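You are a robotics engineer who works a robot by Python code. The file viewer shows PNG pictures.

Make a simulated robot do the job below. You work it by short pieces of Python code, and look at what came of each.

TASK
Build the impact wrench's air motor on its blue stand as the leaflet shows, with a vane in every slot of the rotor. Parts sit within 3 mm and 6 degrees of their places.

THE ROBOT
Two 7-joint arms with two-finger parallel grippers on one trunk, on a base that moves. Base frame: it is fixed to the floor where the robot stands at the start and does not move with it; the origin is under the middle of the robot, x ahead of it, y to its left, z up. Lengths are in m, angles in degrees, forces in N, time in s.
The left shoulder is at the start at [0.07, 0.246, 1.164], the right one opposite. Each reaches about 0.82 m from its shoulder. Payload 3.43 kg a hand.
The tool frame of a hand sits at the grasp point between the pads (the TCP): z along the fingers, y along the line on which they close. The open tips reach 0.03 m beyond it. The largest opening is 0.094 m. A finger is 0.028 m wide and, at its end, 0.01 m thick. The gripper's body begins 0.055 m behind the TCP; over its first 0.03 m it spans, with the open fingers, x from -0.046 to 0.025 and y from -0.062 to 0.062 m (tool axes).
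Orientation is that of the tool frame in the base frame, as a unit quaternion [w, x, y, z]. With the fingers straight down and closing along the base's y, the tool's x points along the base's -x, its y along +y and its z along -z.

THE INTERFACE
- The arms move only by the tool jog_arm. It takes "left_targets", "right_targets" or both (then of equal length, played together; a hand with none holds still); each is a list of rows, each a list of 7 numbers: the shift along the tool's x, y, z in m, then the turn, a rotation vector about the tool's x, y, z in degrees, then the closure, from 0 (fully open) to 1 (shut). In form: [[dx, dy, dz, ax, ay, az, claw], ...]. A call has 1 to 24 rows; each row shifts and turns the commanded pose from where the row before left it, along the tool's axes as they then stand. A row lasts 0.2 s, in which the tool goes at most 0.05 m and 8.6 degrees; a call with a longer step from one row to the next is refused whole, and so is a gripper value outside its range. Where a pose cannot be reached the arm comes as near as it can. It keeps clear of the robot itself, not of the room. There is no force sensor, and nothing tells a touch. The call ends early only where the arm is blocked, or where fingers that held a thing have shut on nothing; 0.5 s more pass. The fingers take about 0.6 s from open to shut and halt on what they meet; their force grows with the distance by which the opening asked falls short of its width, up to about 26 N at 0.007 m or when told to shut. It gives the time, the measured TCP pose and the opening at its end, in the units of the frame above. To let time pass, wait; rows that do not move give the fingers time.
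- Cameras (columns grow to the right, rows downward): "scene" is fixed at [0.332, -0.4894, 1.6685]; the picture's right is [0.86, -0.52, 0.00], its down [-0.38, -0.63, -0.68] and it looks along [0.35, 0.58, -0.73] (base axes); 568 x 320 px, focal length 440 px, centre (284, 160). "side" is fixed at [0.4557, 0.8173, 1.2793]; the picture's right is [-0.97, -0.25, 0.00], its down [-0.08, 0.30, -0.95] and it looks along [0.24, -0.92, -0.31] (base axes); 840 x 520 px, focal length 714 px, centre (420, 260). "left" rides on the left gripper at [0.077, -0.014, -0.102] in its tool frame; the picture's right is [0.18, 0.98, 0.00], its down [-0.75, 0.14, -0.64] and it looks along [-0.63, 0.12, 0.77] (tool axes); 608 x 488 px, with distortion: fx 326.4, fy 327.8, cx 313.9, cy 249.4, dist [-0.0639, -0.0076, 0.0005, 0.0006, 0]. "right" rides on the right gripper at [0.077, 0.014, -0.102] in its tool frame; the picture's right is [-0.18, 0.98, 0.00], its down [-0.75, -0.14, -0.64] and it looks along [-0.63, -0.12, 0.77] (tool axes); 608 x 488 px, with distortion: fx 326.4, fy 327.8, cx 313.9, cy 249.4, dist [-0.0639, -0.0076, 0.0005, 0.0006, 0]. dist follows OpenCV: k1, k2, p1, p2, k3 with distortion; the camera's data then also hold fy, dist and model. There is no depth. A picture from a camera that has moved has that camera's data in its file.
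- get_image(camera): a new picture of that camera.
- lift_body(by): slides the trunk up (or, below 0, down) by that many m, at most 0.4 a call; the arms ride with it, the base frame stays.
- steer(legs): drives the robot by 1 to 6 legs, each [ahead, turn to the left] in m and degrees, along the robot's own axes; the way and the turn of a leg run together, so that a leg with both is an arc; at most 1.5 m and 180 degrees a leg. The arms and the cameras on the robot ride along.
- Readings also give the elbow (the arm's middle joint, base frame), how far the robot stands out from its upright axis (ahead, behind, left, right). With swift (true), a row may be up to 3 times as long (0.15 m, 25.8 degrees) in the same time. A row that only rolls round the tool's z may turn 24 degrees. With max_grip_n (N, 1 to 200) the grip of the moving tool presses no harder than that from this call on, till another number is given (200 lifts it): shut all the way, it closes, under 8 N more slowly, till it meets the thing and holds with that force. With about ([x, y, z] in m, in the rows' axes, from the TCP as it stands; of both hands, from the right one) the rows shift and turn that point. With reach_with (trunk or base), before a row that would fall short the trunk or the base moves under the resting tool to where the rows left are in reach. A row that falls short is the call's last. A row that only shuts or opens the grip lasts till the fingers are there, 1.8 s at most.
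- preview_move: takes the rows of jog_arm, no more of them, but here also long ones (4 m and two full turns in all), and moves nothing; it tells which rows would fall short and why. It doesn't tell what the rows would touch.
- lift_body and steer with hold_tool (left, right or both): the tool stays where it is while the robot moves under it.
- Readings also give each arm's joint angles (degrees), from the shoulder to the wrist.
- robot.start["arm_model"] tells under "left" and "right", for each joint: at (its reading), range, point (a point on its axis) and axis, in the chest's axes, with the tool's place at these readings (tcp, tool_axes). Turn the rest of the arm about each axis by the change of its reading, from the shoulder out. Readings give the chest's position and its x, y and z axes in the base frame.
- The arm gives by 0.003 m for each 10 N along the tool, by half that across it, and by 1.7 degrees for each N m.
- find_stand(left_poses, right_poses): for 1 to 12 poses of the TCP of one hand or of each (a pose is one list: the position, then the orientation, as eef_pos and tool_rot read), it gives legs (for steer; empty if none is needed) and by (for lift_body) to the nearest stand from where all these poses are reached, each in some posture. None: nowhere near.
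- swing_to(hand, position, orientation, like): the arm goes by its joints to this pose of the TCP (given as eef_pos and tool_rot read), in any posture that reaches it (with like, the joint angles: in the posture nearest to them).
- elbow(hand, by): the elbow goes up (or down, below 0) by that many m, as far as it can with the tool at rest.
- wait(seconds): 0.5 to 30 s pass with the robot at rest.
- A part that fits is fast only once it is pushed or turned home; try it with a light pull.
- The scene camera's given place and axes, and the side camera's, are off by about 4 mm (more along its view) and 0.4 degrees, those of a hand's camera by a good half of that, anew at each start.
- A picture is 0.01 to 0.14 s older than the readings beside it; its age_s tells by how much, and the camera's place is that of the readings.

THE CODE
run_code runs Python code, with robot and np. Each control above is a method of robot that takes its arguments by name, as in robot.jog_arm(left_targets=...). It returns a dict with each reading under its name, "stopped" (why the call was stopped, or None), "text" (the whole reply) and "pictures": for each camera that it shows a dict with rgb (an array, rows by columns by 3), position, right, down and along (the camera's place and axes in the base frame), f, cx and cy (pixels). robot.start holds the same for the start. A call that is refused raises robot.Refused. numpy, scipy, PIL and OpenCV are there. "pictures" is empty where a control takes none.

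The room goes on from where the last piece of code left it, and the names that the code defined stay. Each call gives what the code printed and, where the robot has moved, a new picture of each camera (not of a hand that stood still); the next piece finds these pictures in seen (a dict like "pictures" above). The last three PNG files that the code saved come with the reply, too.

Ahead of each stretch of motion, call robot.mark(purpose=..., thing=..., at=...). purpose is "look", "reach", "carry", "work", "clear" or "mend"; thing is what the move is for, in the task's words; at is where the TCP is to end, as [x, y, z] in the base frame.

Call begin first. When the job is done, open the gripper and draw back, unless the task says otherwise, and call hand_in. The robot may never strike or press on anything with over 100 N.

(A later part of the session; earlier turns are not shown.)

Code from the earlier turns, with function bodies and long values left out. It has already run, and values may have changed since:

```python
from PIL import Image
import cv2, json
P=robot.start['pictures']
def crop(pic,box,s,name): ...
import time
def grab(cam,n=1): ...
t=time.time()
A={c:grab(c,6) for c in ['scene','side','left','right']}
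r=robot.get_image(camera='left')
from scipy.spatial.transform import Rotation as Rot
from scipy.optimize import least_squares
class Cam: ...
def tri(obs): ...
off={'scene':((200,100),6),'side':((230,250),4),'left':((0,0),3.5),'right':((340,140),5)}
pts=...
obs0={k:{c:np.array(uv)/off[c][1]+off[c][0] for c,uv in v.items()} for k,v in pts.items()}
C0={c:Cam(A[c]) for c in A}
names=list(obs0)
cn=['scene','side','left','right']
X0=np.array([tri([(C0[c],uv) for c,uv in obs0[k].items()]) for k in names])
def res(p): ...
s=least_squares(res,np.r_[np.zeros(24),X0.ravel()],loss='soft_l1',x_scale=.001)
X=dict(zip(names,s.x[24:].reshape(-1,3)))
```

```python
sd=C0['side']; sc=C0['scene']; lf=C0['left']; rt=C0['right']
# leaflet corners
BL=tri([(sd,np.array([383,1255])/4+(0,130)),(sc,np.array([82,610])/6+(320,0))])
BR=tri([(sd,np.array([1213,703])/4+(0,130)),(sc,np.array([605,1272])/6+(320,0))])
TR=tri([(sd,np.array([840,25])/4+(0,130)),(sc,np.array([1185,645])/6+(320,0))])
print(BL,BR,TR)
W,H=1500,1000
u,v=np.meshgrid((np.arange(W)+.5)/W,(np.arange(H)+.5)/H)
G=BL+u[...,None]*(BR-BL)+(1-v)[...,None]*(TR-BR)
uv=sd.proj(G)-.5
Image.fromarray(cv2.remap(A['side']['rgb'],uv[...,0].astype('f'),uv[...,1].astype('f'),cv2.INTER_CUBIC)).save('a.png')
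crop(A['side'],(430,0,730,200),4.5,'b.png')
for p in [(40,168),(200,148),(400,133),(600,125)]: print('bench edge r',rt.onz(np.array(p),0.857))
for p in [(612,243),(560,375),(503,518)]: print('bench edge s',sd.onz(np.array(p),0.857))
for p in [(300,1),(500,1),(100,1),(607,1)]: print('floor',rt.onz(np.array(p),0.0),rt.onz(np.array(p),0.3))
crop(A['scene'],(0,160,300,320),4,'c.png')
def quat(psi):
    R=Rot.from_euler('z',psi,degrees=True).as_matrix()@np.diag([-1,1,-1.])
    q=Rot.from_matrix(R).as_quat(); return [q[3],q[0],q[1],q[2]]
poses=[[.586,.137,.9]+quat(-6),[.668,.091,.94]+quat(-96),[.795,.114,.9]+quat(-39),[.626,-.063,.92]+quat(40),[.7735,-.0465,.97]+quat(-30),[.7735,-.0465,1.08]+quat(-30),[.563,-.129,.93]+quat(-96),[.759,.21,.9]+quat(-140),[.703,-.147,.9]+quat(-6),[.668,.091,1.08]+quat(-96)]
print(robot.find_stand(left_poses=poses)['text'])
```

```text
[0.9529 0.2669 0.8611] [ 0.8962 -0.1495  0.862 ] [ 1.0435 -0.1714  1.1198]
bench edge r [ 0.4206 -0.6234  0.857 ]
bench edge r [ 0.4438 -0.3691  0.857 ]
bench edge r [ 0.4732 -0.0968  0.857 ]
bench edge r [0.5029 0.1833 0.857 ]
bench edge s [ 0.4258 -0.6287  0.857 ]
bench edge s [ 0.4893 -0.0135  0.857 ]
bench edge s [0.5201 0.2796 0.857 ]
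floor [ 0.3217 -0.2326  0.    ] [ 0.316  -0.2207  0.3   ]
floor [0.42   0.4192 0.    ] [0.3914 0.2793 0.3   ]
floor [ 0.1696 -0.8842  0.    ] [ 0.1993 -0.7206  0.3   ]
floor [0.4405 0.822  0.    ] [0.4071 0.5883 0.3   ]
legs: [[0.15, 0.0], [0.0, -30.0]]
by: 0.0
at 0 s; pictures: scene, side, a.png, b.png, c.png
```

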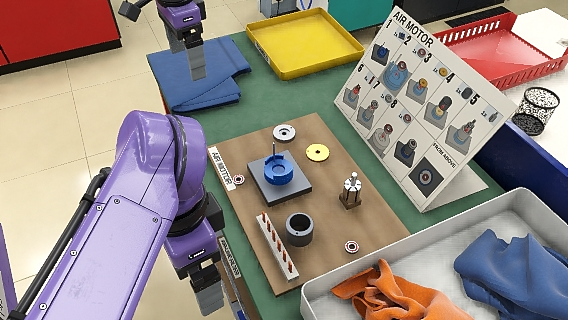

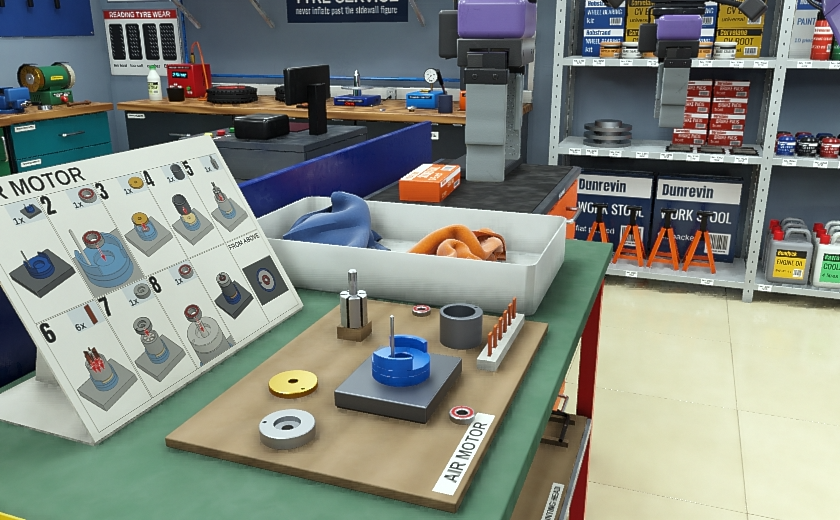

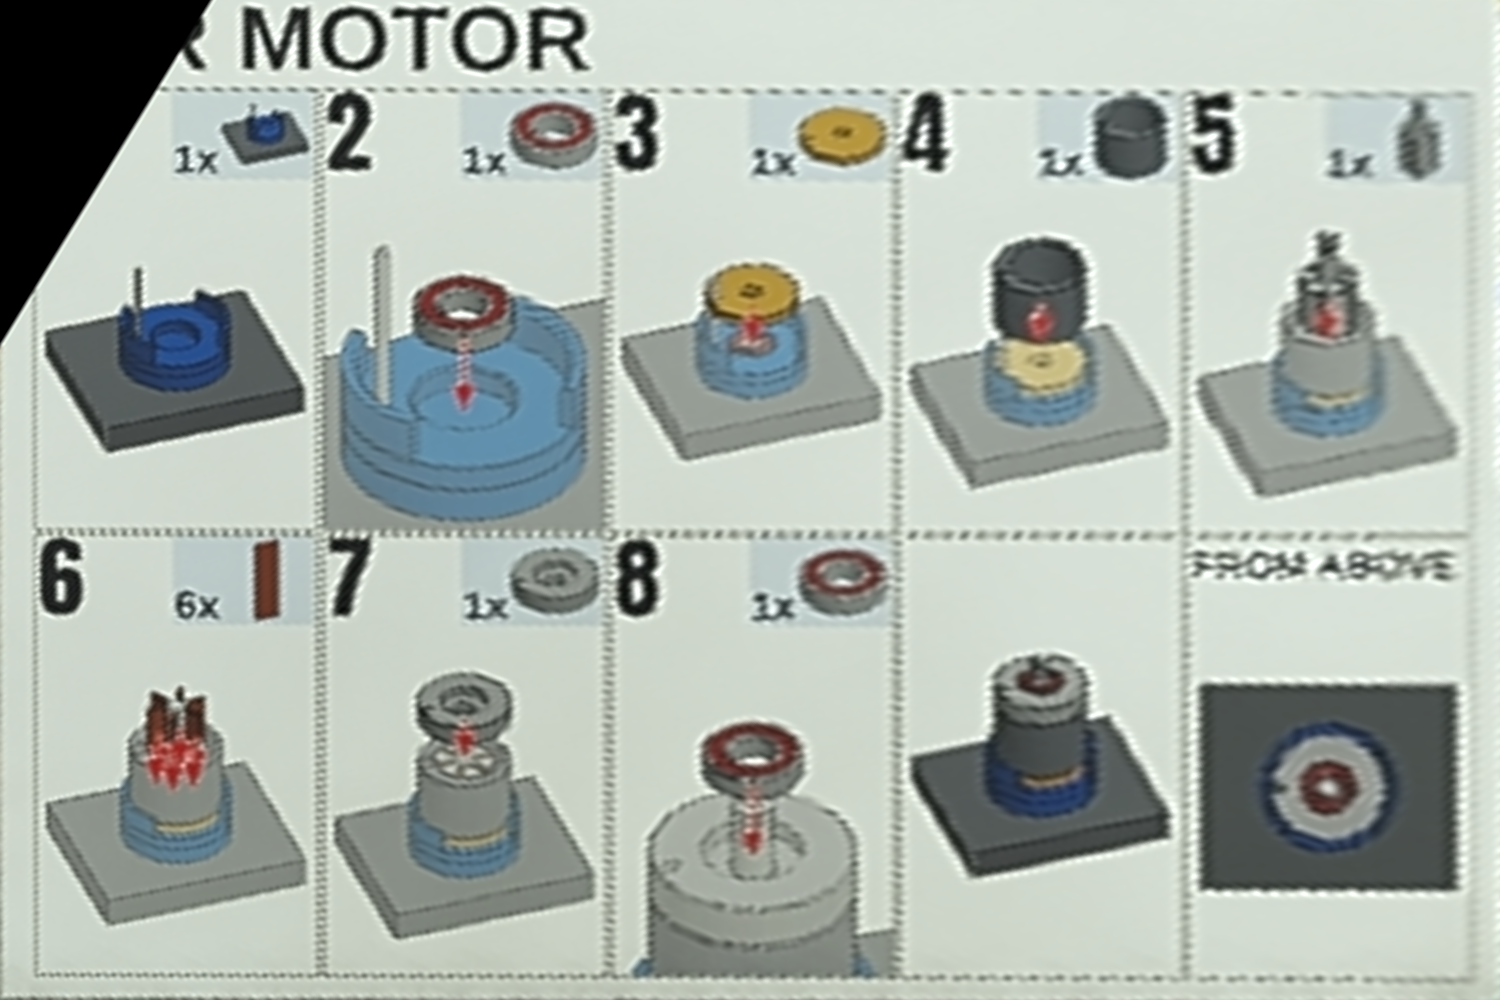

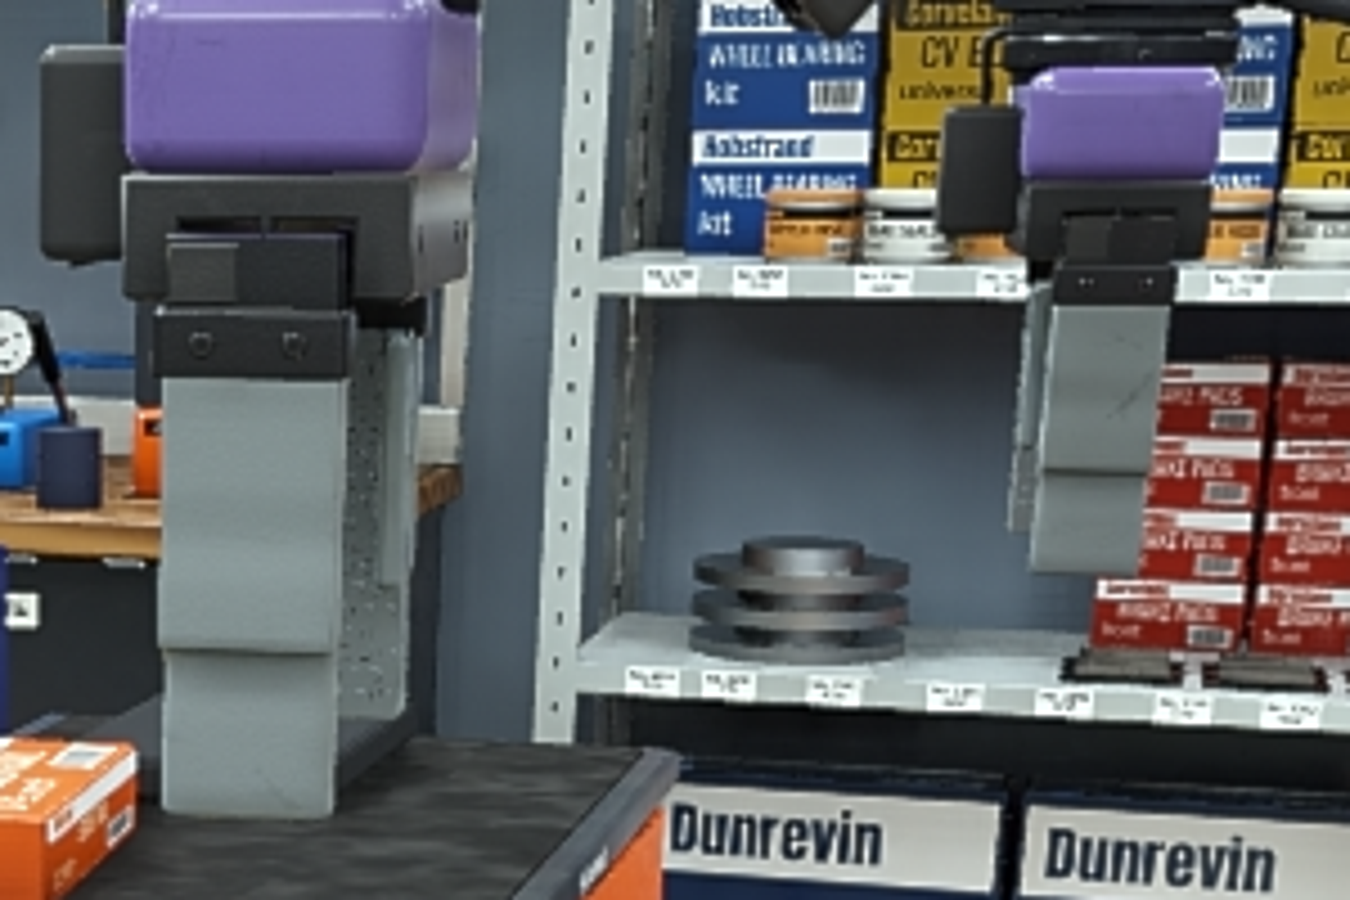

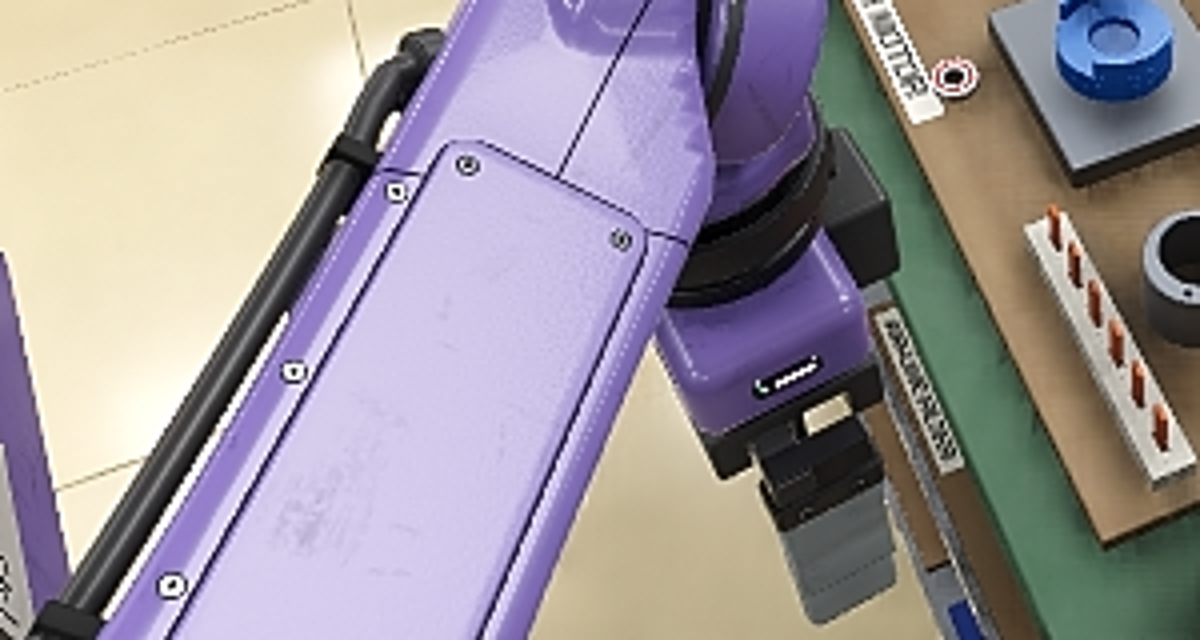

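```python
print({k:v for k,v in robot.start.items() if k not in('pictures','arm_model','text')})
AM=robot.start['arm_model']['left']
def fk(q):
    R=np.eye(3); t=np.zeros(3); el=None
    for i in range(7):
        a=np.array(AM['axis'][i]); p=np.array(AM['point'][i])
        if i==3: el=R@p+t
        Ri=Rot.from_rotvec(a/np.linalg.norm(a)*np.radians(q[i]-AM['at'][i])).as_matrix()
        t=t+R@(p-Ri@p); R=R@Ri
    return R@np.array(AM['tcp'])+t, R@np.array(AM['tool_axes']).T, el
def Rz(d): return Rot.from_euler('z',d,degrees=True).as_matrix()
def Rt(psi): return Rz(psi)@np.diag([-1,1,-1.])
lo,hi=np.array(AM['range']).T
def ik(p,psi,base,q0):
    Rb=Rz(base[2]); pl=Rb.T@(np.array(p)-[base[0],base[1],1.164]); Rl=Rb.T@Rt(psi)
    def f(q):
        a,R,e=fk(q); return np.r_[(a-pl)*1000,np.degrees(Rot.from_matrix(R@Rl.T).as_rotvec())*3,(q-q0)*.003]
    s=least_squares(f,np.clip(q0,lo+1,hi-1),bounds=(lo,hi)); return s.x,np.abs(s.fun[:6]).max(),Rb@fk(s.x)[2]+[base[0],base[1],1.164]
base=(0.129,-0.0136,-12)
q=np.array(AM['at'])
for nm,p,psi in [('start',(.543,.222,1.19),0),('b1',(.586,.137,.9),-20),('st',(.668,.091,.94),-96),('brass',(.795,.114,.9),-39),('st',(.668,.091,1.02),-96),('mid',(.65,0,1.0),-30),('cyl',(.626,-.063,.92),35),('mid',(.65,0,1.0),-30),('st',(.668,.091,1.04),-108),('rotor',(.7735,-.0465,.975),-50),('rotor',(.7735,-.0465,1.02),-50),('v1',(.577,0,.93),-96),('v6',(.563,-.129,.93),-96),('st',(.668,.091,1.02),-186),('end',(.759,.21,.9),-140),('st',(.668,.091,1.04),-77),('b2',(.703,-.147,.9),-96)]:
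    q,e,el=ik(p,psi,base,q); print(nm,np.round(q),round(e,2),el)
```

```text
{'stopped': None, 'clock': 0.0, 'left_eef_pos': [0.5428, 0.2223, 1.1945], 'left_tool_rot': [0.0, 0.0, 1.0, -0.001], 'left_finger_gap': 0.094, 'left_joint angles': [153.7, 15.0, 21.5, 78.2, 7.5, -98.1, 47.2], 'left_elbow': [0.2205, 0.3137, 1.4028], 'right_eef_pos': [0.3759, -0.1984, 1.1874], 'right_tool_rot': [0.0, 0.0, 1.0, 0.0], 'right_finger_gap': 0.094, 'right_joint angles': [165.4, 46.5, 44.6, 117.9, -8.7, -106.6, 83.9], 'right_elbow': [0.1432, -0.4421, 1.3699], 'trunk travel left (down, up)': [-0.744, 0.096], 'robot x, y, heading': [-0.001, -0.0016, -0.0], 'stands out': [0.603, 0.272, 0.38, 0.52], 'chest position': [0.0009, 0.0002, 1.1642], 'chest axes': [[1.0, 0.0, -0.0001], [0.0, 1.0, 0.0], [0.0001, 0.0, 1.0]]}
start [ 170.   72.   43.  120.   -6. -136.  107.] 0.0 [0.3439 0.4677 1.2673]
b1 [119.  59.  45. 123. -66. -78.  71.] 0.0 [0.4509 0.4126 1.226 ]
st [108.  48.  63. 103. -55. -88.  -8.] 0.0 [0.492  0.3635 1.2166]
brass [ 99.  32.  59.  64. -47. -84.  24.] 0.0 [0.5278 0.2903 1.1912]
st [ 114.   49.   68.  102.  -44. -101.   -4.] 0.0 [0.4822 0.3691 1.2393]
mid [121.  30.  56.  98. -40. -85.  62.] 0.0 [0.5027 0.2862 1.2854]
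cyl [122.   9.  41.  94. -35. -61. 120.] 0.0 [0.5046 0.1858 1.2999]
mid [123.  29.  53.  98. -39. -82.  60.] 0.0 [0.4996 0.2814 1.2945]
st [ 118.   48.   66.  102.  -41. -102.  -16.] 0.0 [0.4785 0.3671 1.2536]
rotor [104.  11.  61.  53. -35. -94.  26.] 0.0 [0.5324 0.1807 1.2198]
rotor [108.  10.  62.  52. -30. -99.  28.] 0.0 [0.528  0.1806 1.239 ]
v1 [107.  37.  65. 113. -59. -84.  13.] 0.0 [0.5151 0.313  1.2244]
v6 [103.  13.  69.  95. -53. -85.  18.] 0.0 [0.5331 0.1899 1.2208]
st [  99.   51.   87.  102.  -47. -113.  -86.] 0.0 [0.4888 0.3744 1.1932]
end [ 88.  55.  81.  80. -61. -95. -74.] 0.0 [0.481  0.3876 1.1522]
st [ 118.   48.   66.  102.  -41. -102.   15.] 0.0 [0.4785 0.3671 1.2538]
b2 [ 92.   1.  70.  53. -49. -90.  -7.] 0.0 [0.5272 0.1286 1.1665]
at 0 s; pictures: none, as the robot has not moved
```

```python
def pose_of(r):
    q=r['left_tool_rot']; return np.array(r['left_eef_pos']),Rot.from_quat([q[1],q[2],q[3],q[0]]).as_matrix()
SH=[]  # shots
def shot(tag,r,n=3,side=True):
    d=dict(tag=tag,pic=grab('left',n),pose=pose_of(r),gap=r['left_finger_gap'],r={k:v for k,v in r.items() if k not in('pictures','arm_model')})
    if side: d['side']=grab('side',2)
    SH.append(d); return d
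SH.append(dict(tag='start',pic=A['left'],pose=pose_of(robot.start),gap=.094,side=A['side'],r={k:v for k,v in robot.start.items() if k not in('pictures','arm_model')}))
robot.mark(purpose='reach',thing='first bearing',at=[0.586,0.137,0.902])
r=robot.steer(legs=[[0.13,-12]]); print(r['text'])
d=shot('drive',r)
for d in SH:
    p,R=d['pose']; c=Cam(d['pic']); print(R.T@(c.t-p), (R.T@c.R).T.ravel())
crop(d['pic'],(0,0,608,330),2.5,'a.png')
```

```text
clock: 2.1
left_eef_pos: [0.7052, 0.0926, 1.1941]
left_tool_rot: [0.001, 0.103, 0.995, 0.0]
left_finger_gap: 0.094
left_joint angles: [153.7, 15.0, 21.5, 78.3, 7.5, -98.0, 47.2]
left_elbow: [0.407, 0.2454, 1.4053]
right_eef_pos: [0.4539, -0.284, 1.1867]
right_tool_rot: [0.001, 0.103, 0.995, 0.0]
right_finger_gap: 0.094
right_joint angles: [165.5, 46.5, 44.5, 117.9, -8.8, -106.6, 83.9]
right_elbow: [0.1771, -0.474, 1.3671]
trunk travel left (down, up): [-0.744, 0.096]
robot x, y, heading: [0.1345, -0.0182, -12.0]
stands out: [0.603, 0.272, 0.38, 0.519]
chest position: [0.1275, -0.0117, 1.1651]
chest axes: [[0.9785, -0.2065, 0.0004], [0.2065, 0.9785, -0.0004], [-0.0003, 0.0004, 1.0]]
[ 0.0776 -0.0157 -0.1026] [ 0.1831  0.9831 -0.0017 -0.754   0.1394 -0.6419 -0.6308  0.1188  0.7668]
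[ 0.0769 -0.0143 -0.1024] [ 0.1829  0.9831 -0.0007 -0.7546  0.1399 -0.6411 -0.6302  0.1178  0.7675]
at 2 s; pictures: scene, right, left, side, a.png
```

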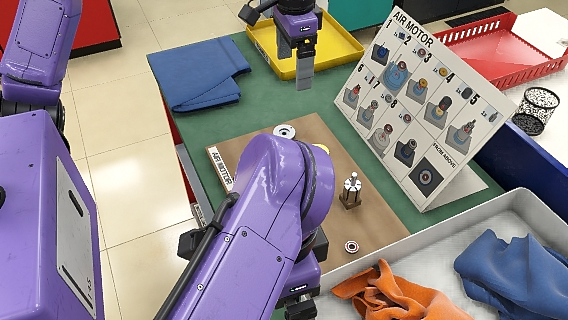

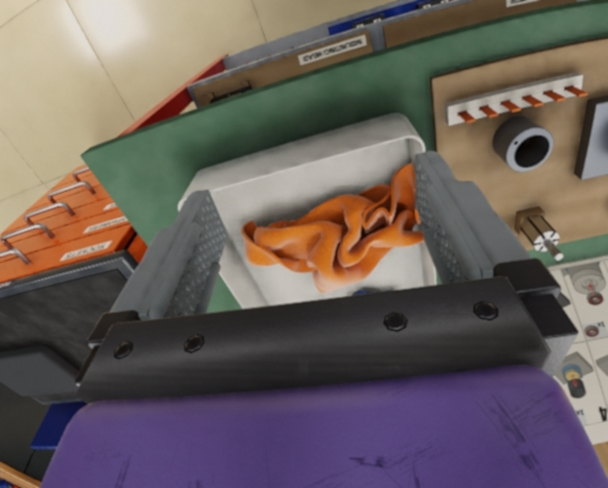

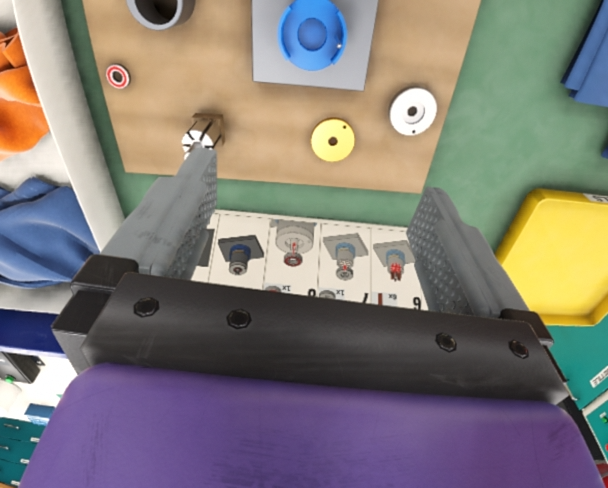

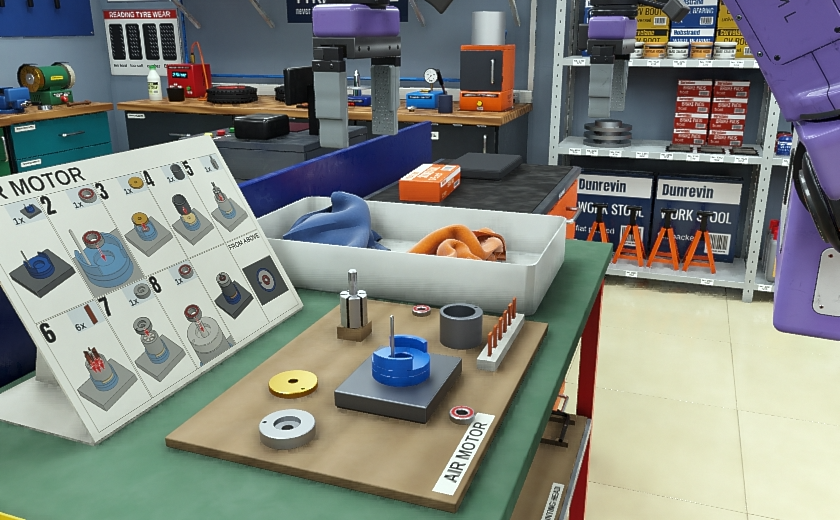

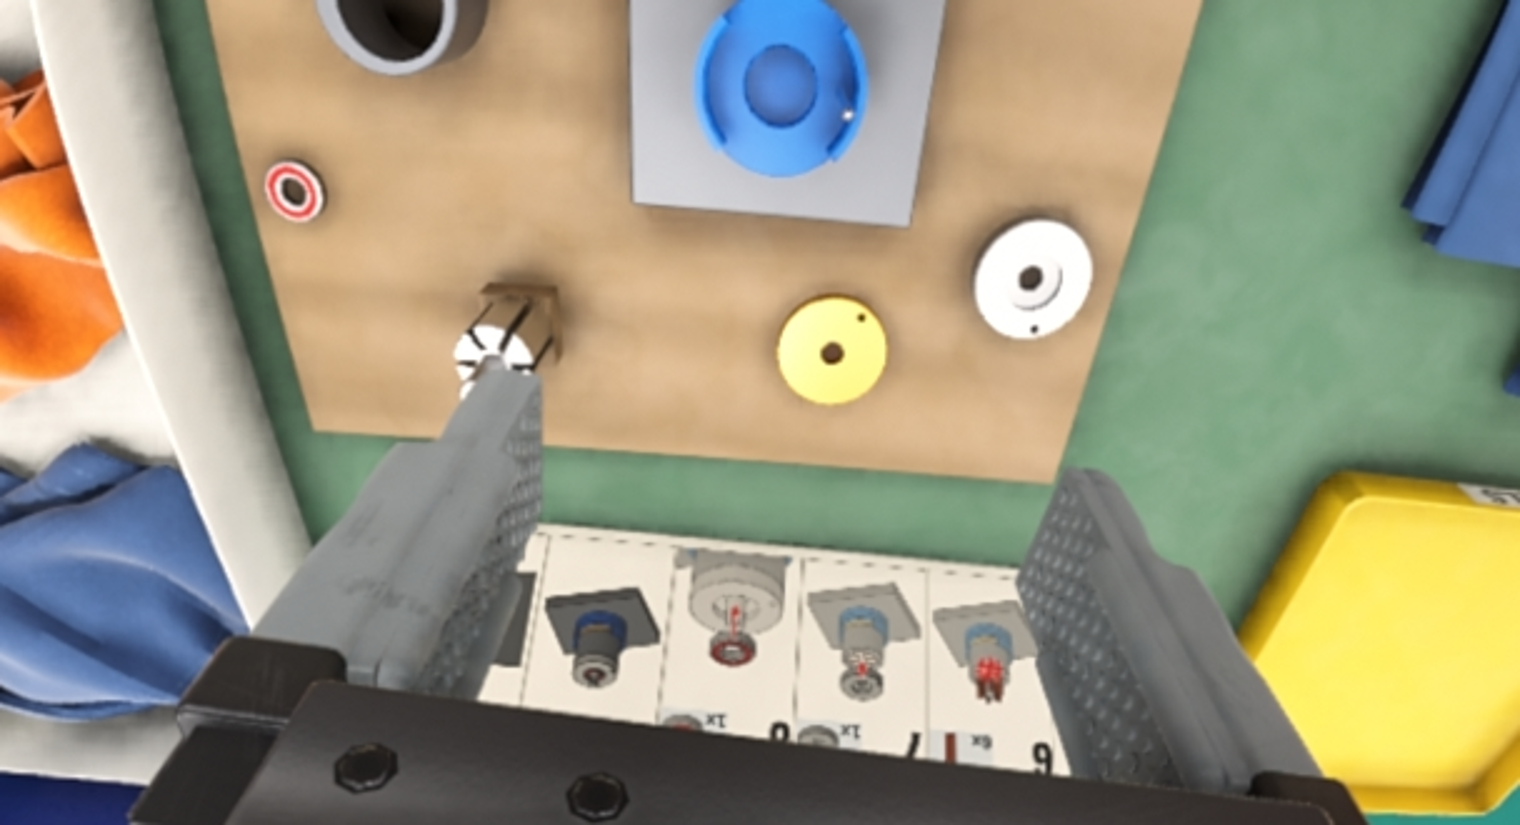

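```python
from scipy.spatial.transform import Slerp
# nominal camera in tool
def orth(M):
    U,_,V=np.linalg.svd(M); return U@V
Rc_n=orth(np.array([[0.1833,0.9831,0],[-0.7535,0.1405,-0.6422],[-0.6314,0.1177,0.7665]]).T); tc_n=np.array([0.077,-0.0143,-0.102])
def tool_from_cam(pic):
    c=Cam(pic); R=c.R@Rc_n.T; return c.t-R@tc_n,R
def psi_of(R): return np.degrees(np.arctan2(-R[1,0],-R[0,0]))
def tilt_of(R): return np.degrees(R[:2,2])
def gap2c(g): return float(np.clip(1-g/0.094,0,1))
CMD=dict(p=tool_from_cam(SH[-1]['pic'])[0],R=tool_from_cam(SH[-1]['pic'])[1],c=0.0)
print(CMD['p'],psi_of(CMD['R']),tilt_of(CMD['R']))
def plan(wps,v=0.15,w=36,blend=0.02,nmin=2,vend=None):
    """wps: list of (pos, psi or R or None, claw or None); smooth path through them"""
    ps=[CMD['p']]; Rs=[CMD['R']]; cs=[CMD['c']]
    for p,o,c in wps:
        ps.append(np.array(p,float)); Rs.append(Rs[-1] if o is None else (Rt(o) if np.isscalar(o) else o)); cs.append(cs[-1] if c is None else c)
    T=[0]
    for i in range(1,len(ps)):
        a=np.degrees(Rot.from_matrix(Rs[i]@Rs[i-1].T).magnitude())
        T.append(T[-1]+max(np.linalg.norm(ps[i]-ps[i-1])/v,a/w,1e-4))
    T=np.array(T); ps=np.array(ps); sl=Slerp(T,Rot.from_matrix(np.array(Rs)))
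    ta=min(0.4,T[-1]); n=max(nmin,int(np.ceil((T[-1]+ta)/0.2)))
    u=np.linspace(0,1,2001); fr=ta/(T[-1]+ta); vel=np.minimum(1,np.minimum(u,1-u)/fr); S=np.r_[0,np.cumsum(vel[1:]+vel[:-1])]; S/=S[-1]
    ts=np.interp(np.arange(1,n+1)/n,u,S)*T[-1]; ts[-1]=T[-1]
    out=[]
    for t in ts:
        h=min(blend/v,t,T[-1]-t); tt=np.linspace(t-h,t+h,21)
        p=np.array([np.interp(tt,T,ps[:,k]).mean() for k in range(3)])
        out.append((p,sl([t]).as_matrix()[0],float(np.interp(t,T,cs))))
    return out
def rows_of(path):
    p0,R0=CMD['p'],CMD['R']; rows=[]
    for p,R,c in path:
        rows.append([float(x) for x in np.r_[R0.T@(p-p0),np.degrees(Rot.from_matrix(R0.T@R).as_rotvec()),c]]); p0,R0=p,R
    return rows
LOG=[]
def run(path,**kw):
    global last
    for i in range(0,len(path),24):
        part=path[i:i+24]
        r=robot.jog_arm(left_targets=rows_of(part),**kw); last=r
        CMD.update(p=part[-1][0].copy(),R=part[-1][1].copy(),c=part[-1][2])
        if r['stopped']: print('STOPPED',r['text']); raise RuntimeError('stopped')
    p,R=pose_of(r)
    print('t',r['clock'],'cmd',CMD['p'],round(psi_of(CMD['R']),2),'| read-cmd mm',np.round((p-CMD['p'])*1000,1),'psi',round(psi_of(R),2),'tilt',np.round(tilt_of(R),2),'gap',r['left_finger_gap'],'q',r['left_joint angles'])
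    LOG.append((CMD['p'].copy(),CMD['R'].copy(),p,R))
    return r
def go(wps,v=0.15,w=36,blend=0.02,nmin=2,**kw): return run(plan(wps,v,w,blend,nmin),**kw)
def grip(c,**kw): return run([(CMD['p'],CMD['R'],c)],**kw)
def prev(path): print(len(path),robot.preview_move(left_targets=rows_of(path[:24]))['text'])
def snap(tag,n=3):
    d=shot(tag,last,n); d['cmd']=(CMD['p'].copy(),CMD['R'].copy()); p,R=tool_from_cam(d['pic'])
    print(len(SH)-1,tag,'cam-tool - cmd mm',np.round((p-CMD['p'])*1000,2),'psi',round(psi_of(R),2),'tilt',np.round(tilt_of(R),2)); return d
path=plan([((0.5857,0.1374,0.965),-20,gap2c(0.046))],v=0.2)
prev(path)
robot.mark(purpose='reach',thing='first bearing',at=[0.586,0.137,0.902])
r=run(path); print(r['text'])
d=snap('b1_above'); crop(d['pic'],(0,0,608,330),2.5,'a.png')
```

```text
[0.7051 0.0927 1.1943] -11.842161267938824 [0.0286 0.0322]
9 every row is in reach
t 4.4 cmd [0.5857 0.1374 0.965 ] -20.0 | read-cmd mm [ 1.  -1.4 -0.5] psi -19.81 tilt [-0.06 -0.34] gap 0.0476 q [154.5, 23.2, 10.6, 123.9, -28.6, -47.1, 37.8]
clock: 4.4
left_eef_pos: [0.5867, 0.136, 0.9645]
left_tool_rot: [0.0, 0.172, 0.985, -0.003]
left_finger_gap: 0.0476
left_joint angles: [154.5, 23.2, 10.6, 123.9, -28.6, -47.1, 37.8]
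left_elbow: [0.4073, 0.2915, 1.3925]
right_eef_pos: [0.4553, -0.2842, 1.1866]
right_tool_rot: [0.0, 0.103, 0.995, 0.0]
right_finger_gap: 0.094
right_joint angles: [165.4, 46.5, 44.5, 118.0, -8.8, -106.5, 83.9]
right_elbow: [0.1771, -0.474, 1.3671]
left joints allow a turn about the tool's z of: [250.0, -180.0]
trunk travel left (down, up): [-0.744, 0.096]
robot x, y, heading: [0.1345, -0.0182, -12.0]
stands out: [0.478, 0.272, 0.423, 0.52]
chest position: [0.1285, -0.0131, 1.1624]
chest axes: [[0.9785, -0.2064, -0.0001], [0.2064, 0.9785, 0.0002], [0.0001, -0.0002, 1.0]]
2 b1_above cam-tool - cmd mm [ 2.8  -1.11  0.88] psi -19.69 tilt [-0.06 -0.29]
at 4 s; pictures: scene, left, side, a.png
```

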